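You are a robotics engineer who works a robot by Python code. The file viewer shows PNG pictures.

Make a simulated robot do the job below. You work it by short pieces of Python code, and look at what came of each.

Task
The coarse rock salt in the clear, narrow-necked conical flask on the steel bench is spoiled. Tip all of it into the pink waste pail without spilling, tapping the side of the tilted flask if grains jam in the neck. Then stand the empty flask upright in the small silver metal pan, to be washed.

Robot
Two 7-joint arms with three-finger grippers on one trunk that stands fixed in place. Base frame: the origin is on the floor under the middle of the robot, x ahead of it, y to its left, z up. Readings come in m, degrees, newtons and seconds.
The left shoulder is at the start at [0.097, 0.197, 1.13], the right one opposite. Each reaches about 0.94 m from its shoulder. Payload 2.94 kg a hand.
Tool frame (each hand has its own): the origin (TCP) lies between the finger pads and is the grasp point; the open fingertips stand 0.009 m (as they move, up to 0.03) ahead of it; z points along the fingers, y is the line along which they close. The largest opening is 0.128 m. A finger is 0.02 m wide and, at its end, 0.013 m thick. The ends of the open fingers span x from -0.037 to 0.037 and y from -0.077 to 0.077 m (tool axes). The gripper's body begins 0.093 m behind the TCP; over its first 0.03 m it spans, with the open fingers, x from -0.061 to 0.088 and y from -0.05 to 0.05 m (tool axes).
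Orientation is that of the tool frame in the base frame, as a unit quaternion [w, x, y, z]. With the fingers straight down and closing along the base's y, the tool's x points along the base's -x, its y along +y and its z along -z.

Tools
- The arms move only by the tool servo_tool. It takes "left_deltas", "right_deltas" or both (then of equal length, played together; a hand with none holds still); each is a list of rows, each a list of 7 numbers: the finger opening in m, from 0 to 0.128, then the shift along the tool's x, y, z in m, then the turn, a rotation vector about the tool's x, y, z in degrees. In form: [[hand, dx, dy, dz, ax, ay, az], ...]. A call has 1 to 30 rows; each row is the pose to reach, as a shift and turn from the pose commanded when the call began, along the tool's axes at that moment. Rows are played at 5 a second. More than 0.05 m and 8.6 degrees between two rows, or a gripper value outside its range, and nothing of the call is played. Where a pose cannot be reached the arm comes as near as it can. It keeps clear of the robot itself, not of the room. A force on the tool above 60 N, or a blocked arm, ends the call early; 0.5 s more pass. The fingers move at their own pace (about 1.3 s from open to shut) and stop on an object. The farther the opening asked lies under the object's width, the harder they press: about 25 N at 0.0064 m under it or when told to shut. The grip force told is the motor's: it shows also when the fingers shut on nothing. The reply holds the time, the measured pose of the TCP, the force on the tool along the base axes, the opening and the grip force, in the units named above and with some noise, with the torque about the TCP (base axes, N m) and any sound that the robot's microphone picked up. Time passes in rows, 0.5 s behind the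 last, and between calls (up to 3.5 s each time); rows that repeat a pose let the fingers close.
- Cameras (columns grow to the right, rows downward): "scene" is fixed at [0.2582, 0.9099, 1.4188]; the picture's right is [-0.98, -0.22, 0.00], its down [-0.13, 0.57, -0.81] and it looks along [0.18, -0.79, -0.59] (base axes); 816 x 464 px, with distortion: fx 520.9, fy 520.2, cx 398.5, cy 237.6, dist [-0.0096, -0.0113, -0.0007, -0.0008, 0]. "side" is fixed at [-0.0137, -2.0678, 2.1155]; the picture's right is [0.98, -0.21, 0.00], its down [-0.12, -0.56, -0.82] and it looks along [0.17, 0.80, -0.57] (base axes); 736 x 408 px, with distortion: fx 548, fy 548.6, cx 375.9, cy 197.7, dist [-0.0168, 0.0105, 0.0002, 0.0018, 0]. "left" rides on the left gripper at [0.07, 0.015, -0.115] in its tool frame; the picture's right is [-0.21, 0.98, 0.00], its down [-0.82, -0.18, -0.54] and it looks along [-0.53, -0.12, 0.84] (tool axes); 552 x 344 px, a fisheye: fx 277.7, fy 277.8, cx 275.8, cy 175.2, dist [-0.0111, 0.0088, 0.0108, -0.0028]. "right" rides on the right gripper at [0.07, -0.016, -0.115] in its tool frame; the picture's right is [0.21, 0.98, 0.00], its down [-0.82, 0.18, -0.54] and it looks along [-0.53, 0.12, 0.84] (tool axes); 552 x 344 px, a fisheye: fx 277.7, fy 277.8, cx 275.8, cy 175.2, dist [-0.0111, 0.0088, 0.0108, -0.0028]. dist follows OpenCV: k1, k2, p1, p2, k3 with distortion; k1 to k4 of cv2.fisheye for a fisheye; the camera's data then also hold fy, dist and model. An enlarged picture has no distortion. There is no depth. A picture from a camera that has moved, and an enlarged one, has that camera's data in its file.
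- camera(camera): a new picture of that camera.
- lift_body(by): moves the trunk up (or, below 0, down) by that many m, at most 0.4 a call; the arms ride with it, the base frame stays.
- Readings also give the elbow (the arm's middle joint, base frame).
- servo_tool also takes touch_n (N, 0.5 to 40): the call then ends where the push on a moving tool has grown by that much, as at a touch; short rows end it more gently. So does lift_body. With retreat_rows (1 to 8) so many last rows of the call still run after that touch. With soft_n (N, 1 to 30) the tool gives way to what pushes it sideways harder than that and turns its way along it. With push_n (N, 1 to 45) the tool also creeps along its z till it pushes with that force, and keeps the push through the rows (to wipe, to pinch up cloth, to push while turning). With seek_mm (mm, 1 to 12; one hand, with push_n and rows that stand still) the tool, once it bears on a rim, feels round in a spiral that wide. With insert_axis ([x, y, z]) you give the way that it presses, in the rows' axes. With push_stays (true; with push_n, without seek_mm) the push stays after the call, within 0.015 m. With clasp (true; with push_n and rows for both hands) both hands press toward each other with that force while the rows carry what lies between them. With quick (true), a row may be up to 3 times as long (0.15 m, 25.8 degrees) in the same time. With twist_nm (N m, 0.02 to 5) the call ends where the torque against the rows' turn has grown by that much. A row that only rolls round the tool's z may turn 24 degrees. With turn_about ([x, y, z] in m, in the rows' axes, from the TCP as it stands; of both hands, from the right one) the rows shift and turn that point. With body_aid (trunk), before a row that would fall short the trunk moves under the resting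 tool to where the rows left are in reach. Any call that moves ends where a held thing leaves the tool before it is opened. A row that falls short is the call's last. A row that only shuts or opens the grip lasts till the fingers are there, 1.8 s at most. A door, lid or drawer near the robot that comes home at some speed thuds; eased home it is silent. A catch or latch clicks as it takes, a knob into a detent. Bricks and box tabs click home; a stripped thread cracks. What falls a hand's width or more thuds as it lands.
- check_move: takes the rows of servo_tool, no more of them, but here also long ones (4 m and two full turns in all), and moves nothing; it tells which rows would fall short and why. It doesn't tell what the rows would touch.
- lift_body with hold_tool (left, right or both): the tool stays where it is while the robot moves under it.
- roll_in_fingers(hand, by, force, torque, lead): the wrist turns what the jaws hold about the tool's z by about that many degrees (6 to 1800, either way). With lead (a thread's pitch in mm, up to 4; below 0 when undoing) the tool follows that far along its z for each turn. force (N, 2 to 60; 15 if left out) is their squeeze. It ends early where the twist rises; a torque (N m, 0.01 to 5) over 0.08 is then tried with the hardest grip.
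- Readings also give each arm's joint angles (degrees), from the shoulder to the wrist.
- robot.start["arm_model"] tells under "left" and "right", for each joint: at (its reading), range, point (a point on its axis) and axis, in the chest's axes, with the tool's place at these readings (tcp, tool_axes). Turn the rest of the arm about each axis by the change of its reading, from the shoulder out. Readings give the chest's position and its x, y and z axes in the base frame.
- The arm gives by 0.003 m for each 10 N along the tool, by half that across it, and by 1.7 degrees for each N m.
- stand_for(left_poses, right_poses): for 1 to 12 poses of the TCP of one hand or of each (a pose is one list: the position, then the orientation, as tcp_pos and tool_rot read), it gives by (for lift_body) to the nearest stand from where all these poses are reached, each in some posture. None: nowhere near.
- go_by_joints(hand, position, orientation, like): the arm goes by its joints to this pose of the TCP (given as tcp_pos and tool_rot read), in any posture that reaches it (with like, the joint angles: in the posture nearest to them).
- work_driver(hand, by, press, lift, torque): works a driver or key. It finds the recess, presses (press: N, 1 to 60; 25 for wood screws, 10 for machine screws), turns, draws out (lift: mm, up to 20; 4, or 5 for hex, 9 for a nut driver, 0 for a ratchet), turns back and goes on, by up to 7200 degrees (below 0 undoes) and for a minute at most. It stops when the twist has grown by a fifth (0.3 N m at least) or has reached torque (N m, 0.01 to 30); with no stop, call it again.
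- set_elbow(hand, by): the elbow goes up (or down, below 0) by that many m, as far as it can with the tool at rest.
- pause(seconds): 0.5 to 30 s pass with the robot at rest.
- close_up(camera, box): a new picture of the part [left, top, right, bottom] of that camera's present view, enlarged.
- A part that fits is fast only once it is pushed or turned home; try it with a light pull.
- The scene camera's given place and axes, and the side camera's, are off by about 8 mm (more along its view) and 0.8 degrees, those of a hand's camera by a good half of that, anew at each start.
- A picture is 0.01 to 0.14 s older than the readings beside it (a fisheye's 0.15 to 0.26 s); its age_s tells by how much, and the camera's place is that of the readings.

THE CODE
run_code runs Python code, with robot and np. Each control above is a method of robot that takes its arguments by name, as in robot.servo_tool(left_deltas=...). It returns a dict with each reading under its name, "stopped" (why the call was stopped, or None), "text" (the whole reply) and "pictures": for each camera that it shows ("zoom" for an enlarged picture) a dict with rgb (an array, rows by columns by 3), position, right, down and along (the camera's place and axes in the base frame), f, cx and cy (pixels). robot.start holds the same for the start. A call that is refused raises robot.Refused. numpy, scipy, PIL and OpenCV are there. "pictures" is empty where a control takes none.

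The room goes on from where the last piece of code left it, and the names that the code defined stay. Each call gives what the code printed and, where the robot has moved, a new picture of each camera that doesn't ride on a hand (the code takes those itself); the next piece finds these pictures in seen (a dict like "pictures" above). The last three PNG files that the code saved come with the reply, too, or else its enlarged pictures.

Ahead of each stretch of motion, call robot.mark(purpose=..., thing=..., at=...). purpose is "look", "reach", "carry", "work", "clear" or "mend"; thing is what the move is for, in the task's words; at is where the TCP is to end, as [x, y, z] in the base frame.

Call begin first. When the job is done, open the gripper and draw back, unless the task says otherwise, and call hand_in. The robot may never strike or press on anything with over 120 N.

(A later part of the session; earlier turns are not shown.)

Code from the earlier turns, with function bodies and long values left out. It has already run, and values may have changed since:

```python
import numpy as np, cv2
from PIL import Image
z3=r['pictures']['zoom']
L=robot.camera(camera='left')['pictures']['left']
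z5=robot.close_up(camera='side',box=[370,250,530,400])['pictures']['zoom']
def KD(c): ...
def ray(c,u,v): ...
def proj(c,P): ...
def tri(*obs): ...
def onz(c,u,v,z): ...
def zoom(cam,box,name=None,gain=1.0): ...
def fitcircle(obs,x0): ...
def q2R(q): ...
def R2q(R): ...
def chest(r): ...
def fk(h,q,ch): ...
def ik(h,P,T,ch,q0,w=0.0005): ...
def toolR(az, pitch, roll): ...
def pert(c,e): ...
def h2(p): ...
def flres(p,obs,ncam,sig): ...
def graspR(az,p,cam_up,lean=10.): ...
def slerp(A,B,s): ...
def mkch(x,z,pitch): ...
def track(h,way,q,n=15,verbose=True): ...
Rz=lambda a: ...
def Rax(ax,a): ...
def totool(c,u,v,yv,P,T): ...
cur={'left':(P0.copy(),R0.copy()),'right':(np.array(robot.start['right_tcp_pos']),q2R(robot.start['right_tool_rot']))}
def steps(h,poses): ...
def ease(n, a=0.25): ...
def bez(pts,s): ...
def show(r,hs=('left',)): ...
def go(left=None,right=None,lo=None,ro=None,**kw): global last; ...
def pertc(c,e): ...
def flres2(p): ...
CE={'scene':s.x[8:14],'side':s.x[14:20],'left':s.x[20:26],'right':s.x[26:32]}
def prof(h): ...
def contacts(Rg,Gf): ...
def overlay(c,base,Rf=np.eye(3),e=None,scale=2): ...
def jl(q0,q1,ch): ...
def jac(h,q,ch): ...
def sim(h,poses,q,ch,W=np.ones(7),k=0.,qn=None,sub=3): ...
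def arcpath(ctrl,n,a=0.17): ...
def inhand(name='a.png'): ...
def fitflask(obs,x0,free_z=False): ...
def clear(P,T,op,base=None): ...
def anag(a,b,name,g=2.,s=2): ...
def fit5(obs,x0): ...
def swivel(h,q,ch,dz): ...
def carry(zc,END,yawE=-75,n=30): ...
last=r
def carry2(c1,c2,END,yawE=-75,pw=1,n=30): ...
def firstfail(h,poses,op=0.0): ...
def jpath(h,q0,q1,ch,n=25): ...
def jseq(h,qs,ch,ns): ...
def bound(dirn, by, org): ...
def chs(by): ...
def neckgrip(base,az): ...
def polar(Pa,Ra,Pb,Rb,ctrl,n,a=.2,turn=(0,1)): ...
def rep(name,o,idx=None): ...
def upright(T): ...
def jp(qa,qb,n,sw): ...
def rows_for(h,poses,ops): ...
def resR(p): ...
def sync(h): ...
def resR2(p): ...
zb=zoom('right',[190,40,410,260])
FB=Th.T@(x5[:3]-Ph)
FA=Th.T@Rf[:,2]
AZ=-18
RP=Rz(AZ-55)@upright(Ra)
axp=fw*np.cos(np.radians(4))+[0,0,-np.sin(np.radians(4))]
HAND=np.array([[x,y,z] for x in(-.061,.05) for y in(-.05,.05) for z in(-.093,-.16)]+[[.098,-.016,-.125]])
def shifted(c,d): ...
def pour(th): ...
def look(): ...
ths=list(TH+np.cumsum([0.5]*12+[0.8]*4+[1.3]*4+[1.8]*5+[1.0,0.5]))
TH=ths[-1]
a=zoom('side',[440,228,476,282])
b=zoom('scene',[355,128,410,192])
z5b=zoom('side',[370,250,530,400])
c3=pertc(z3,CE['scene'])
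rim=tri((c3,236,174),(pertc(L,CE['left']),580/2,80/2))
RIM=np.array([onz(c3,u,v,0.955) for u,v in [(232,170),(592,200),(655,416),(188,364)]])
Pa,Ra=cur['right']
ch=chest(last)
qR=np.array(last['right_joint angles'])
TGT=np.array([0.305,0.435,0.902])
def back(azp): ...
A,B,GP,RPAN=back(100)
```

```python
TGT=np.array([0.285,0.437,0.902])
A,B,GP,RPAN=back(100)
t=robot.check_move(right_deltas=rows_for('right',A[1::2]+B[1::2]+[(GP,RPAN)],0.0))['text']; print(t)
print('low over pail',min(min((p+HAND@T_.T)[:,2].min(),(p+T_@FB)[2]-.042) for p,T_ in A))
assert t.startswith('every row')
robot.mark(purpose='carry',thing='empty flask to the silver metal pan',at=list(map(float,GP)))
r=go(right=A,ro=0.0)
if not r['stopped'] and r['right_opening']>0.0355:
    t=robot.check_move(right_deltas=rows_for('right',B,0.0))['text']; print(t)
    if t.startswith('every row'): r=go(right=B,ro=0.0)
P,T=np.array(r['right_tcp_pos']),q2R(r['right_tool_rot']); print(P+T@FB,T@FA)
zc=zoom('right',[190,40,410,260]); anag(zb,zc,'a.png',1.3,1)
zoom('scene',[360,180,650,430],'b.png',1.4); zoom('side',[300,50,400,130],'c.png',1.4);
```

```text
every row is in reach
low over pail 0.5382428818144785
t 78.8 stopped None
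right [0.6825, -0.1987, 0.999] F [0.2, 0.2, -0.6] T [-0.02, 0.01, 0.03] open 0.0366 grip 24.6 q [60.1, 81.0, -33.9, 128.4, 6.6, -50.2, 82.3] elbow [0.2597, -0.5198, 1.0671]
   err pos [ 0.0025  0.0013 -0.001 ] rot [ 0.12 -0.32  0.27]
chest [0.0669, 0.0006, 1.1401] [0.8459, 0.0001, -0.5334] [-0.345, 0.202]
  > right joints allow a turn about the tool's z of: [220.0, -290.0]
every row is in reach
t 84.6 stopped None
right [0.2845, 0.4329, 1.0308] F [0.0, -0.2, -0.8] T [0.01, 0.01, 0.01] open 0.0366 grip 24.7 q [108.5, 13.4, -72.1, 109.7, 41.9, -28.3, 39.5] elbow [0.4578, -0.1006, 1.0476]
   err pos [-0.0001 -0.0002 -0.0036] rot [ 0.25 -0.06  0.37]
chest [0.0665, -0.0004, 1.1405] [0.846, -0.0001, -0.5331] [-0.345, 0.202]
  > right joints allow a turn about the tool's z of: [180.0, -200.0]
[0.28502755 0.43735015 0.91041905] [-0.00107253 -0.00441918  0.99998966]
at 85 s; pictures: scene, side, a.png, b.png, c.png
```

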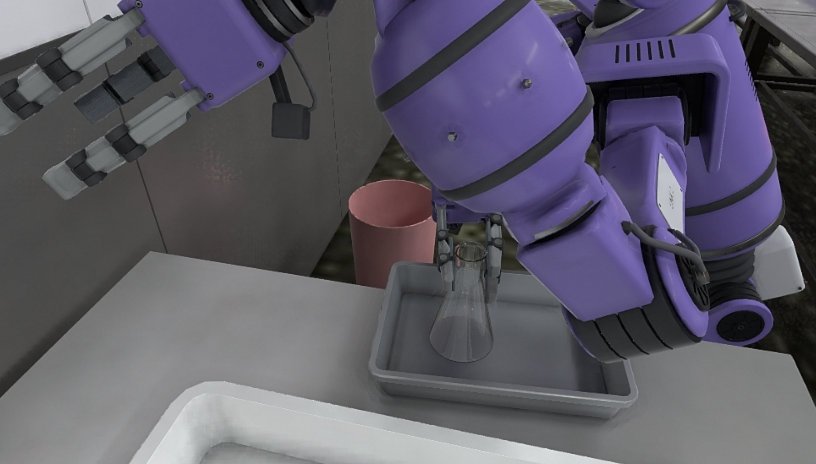

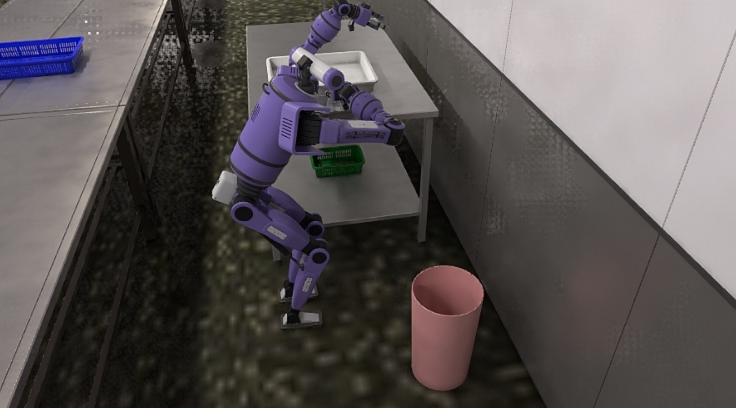

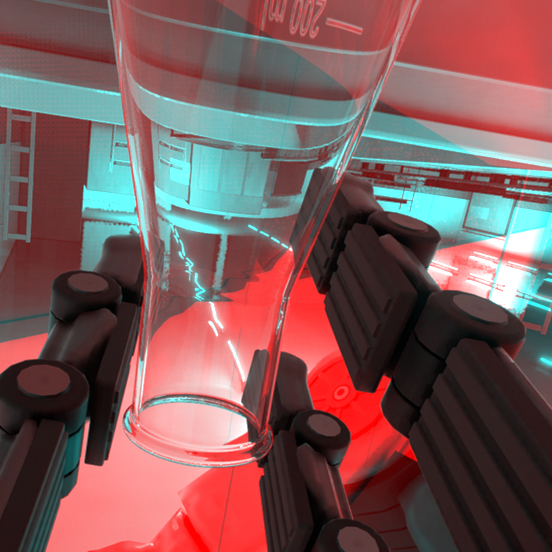

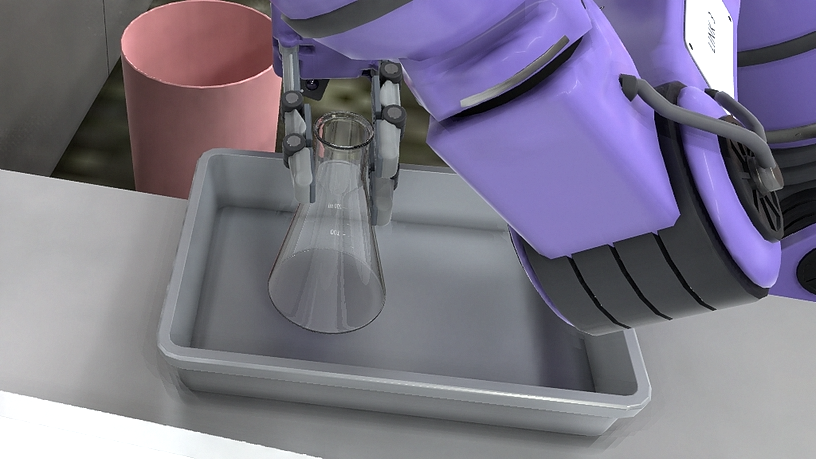

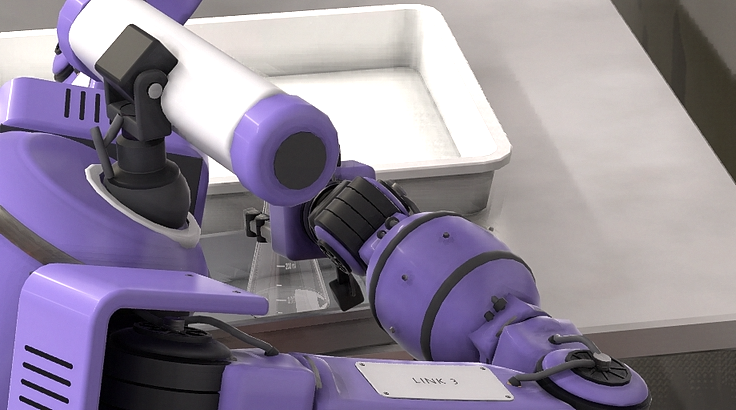

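```python
Pa,Ra=cur['right']
robot.mark(purpose='carry',thing='empty flask to the silver metal pan',at=list(map(float,Pa+[0,0,-.008])))
r=go(right=[(Pa+[0,0,-d],Ra) for d in (.002,.004,.0055,.007,.008,.009,.010,.011,.012,.013)],ro=0.0,touch_n=2.5)
P,T=np.array(r['right_tcp_pos']),q2R(r['right_tool_rot']); print(P+T@FB,T@FA)
zoom('scene',[410,220,520,380],'a.png',1.6);
```

```text
t 86.6 stopped stopped in row 7 (right hand): the force on the tool changed by as much as was asked; the commanded pose now lies on the row's line, as far along as the tool got
right [0.2836, 0.4321, 1.0248] F [-0.5, -0.1, -0.4] T [0.01, 0.0, -0.01] open 0.0366 grip 25.3 q [107.6, 13.3, -72.5, 109.4, 41.4, -28.0, 39.1] elbow [0.4566, -0.1033, 1.043]
   err pos [0. 0. 0.] rot [0. 0. 0.]
chest [0.0664, -0.0005, 1.1405] [0.846, 0.0, -0.5331] [-0.346, 0.201]
  > right joints allow a turn about the tool's z of: [180.0, -200.0]
  > stopped in row 7 (right hand): the force on the tool changed by as much as was asked; the commanded pose now lies on the row's line, as far along as the tool got
[0.28405961 0.43616375 0.90440511] [-4.76929220e-04 -1.21282229e-03  9.99999151e-01]
at 87 s; pictures: scene, side, a.png
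```

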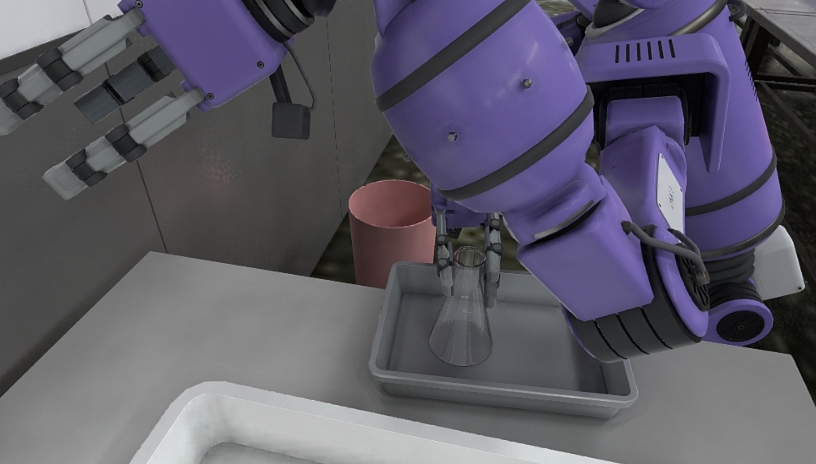

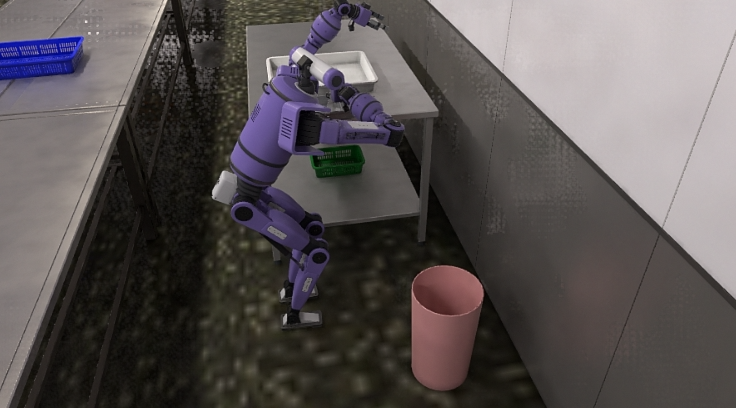

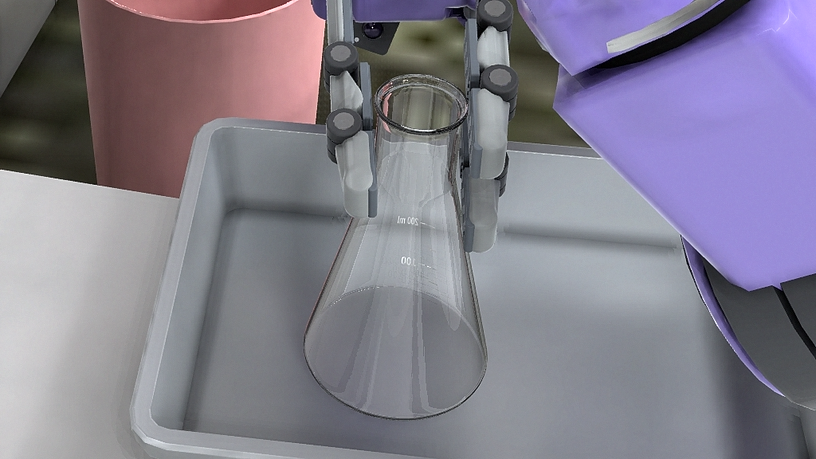

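```python
Pa,Ra=cur['right']; base=P+T@FB
P1=Pa+[0,0,-.001]; OUT=np.array([0.47,0.17,1.09])
n=14; e=ease(n,.3); ps=arcpath([P1,P1-0.13*Ra[:,2]+[0,0,.02],[0.34,0.26,1.09],OUT],n,.3)
W=[(p,Rz(-25*max(0,(s-.3)/.7))@Ra) for p,s in zip(ps,e)]
cl=[clear(p,t,.08,base).min().round(3) for p,t in W]; print(cl)
poses=[(P1,Ra)]*4+W; ops=[0.042,0.056,0.075,0.08]+list(np.interp(range(n),[0,5,12],[.085,.11,.128]))
t=robot.check_move(right_deltas=rows_for('right',poses,ops))['text']; print(t)
assert t.startswith('every row') and min(cl)>0.012
robot.mark(purpose='clear',thing='empty flask',at=list(map(float,OUT)))
r=go(right=poses[:4],ro=ops[:4])
assert r['right_opening']>0.07
r=go(right=W,ro=ops[4:])
zoom('scene',[360,200,650,430],'a.png',1.5); zoom('side',[300,50,440,130],'b.png',1.4)
c=robot.camera(camera='right')['pictures']['right']; Image.fromarray(c['rgb']).resize((1104,688),Image.LANCZOS).save('c.png')
```

```text
[np.float64(0.019), np.float64(0.019), np.float64(0.02), np.float64(0.033), np.float64(0.06), np.float64(0.087), np.float64(0.115), np.float64(0.14), np.float64(0.165), np.float64(0.191), np.float64(0.214), np.float64(0.231), np.float64(0.241), np.float64(0.245)]
every row is in reach
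t 88.0 stopped None
right [0.2849, 0.4348, 1.022] F [-0.1, 0.2, -0.6] T [0.0, 0.03, 0.02] open 0.0796 grip 0.0 q [107.6, 13.3, -72.6, 109.4, 41.4, -27.9, 39.1] elbow [0.4537, -0.1011, 1.0427]
   err pos [ 0.0013  0.0027 -0.0018] rot [-0.06  0.04 -0.07]
chest [0.0664, -0.0005, 1.1405] [0.846, 0.0, -0.5331] [-0.346, 0.201]
  > right joints allow a turn about the tool's z of: [180.0, -200.0]
t 91.0 stopped None
right [0.4697, 0.1688, 1.0906] F [0.4, 0.3, 0.4] T [0.03, 0.03, -0.03] open 0.1279 grip 0.2 q [99.3, 59.1, -57.3, 134.0, 49.0, -30.7, 44.5] elbow [0.4176, -0.3858, 1.0968]
   err pos [-0.0003 -0.0012  0.0006] rot [ 0.02 -0.19  0.01]
chest [0.0654, -0.0003, 1.1419] [0.8468, 0.0001, -0.5319] [-0.346, 0.201]
  > right joints allow a turn about the tool's z of: [190.0, -350.0]
at 91 s; pictures: scene, side, a.png, b.png, c.png
```

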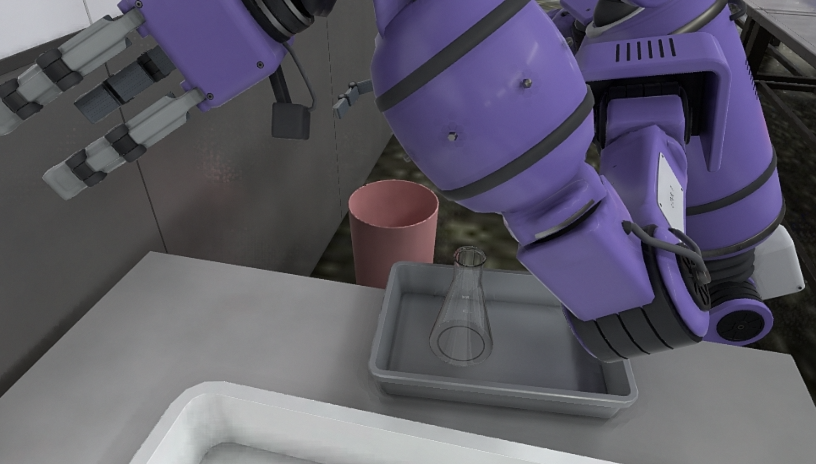

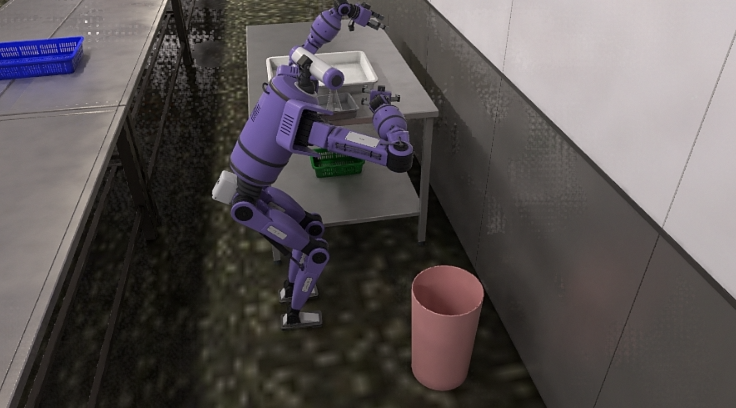

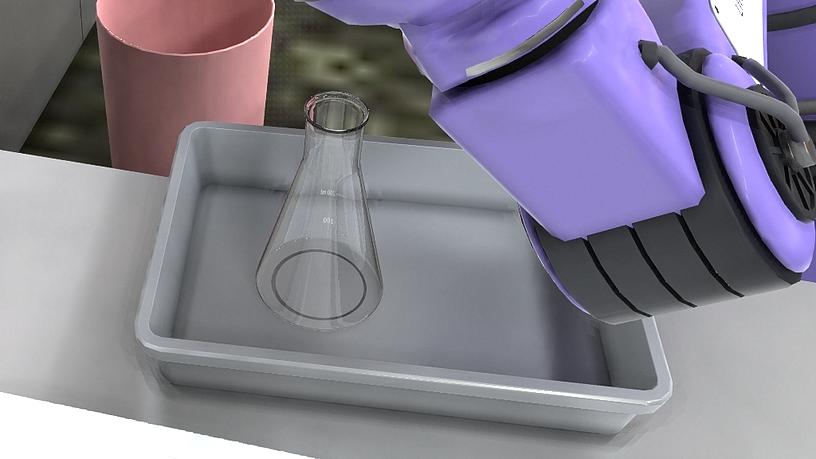

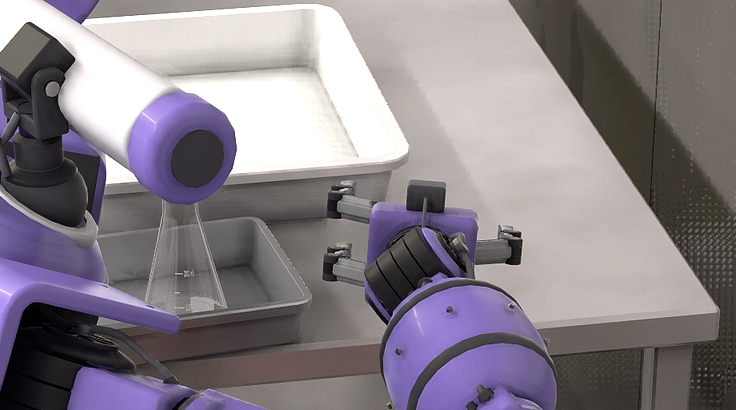

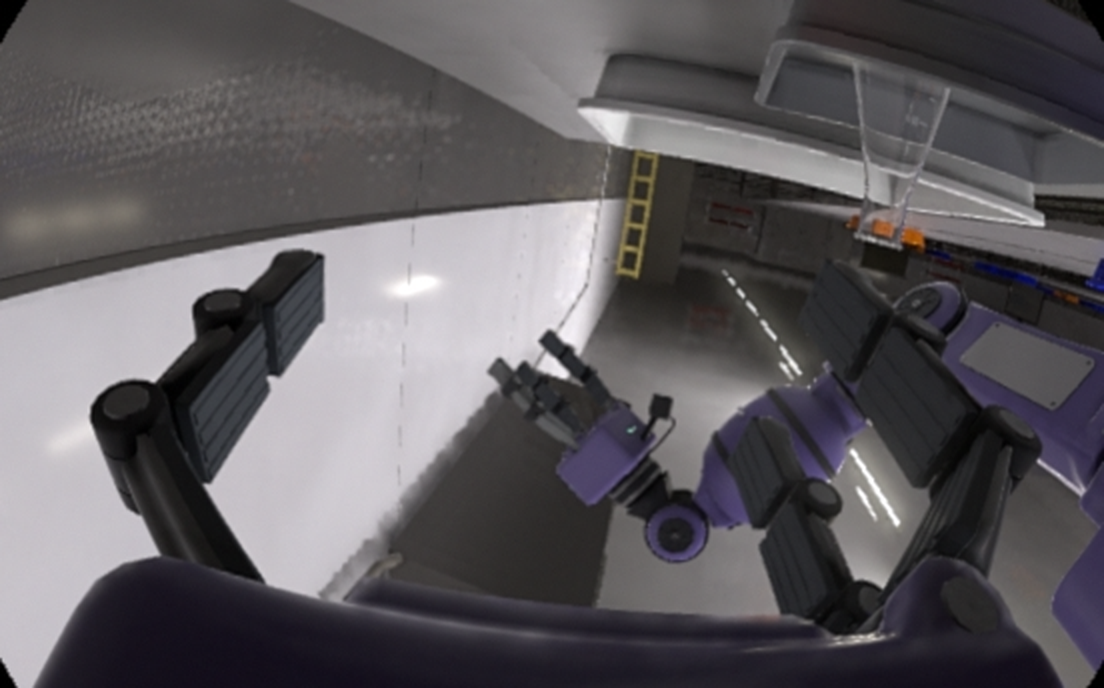

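Request:
hand_in()

```text
Handed in.
```

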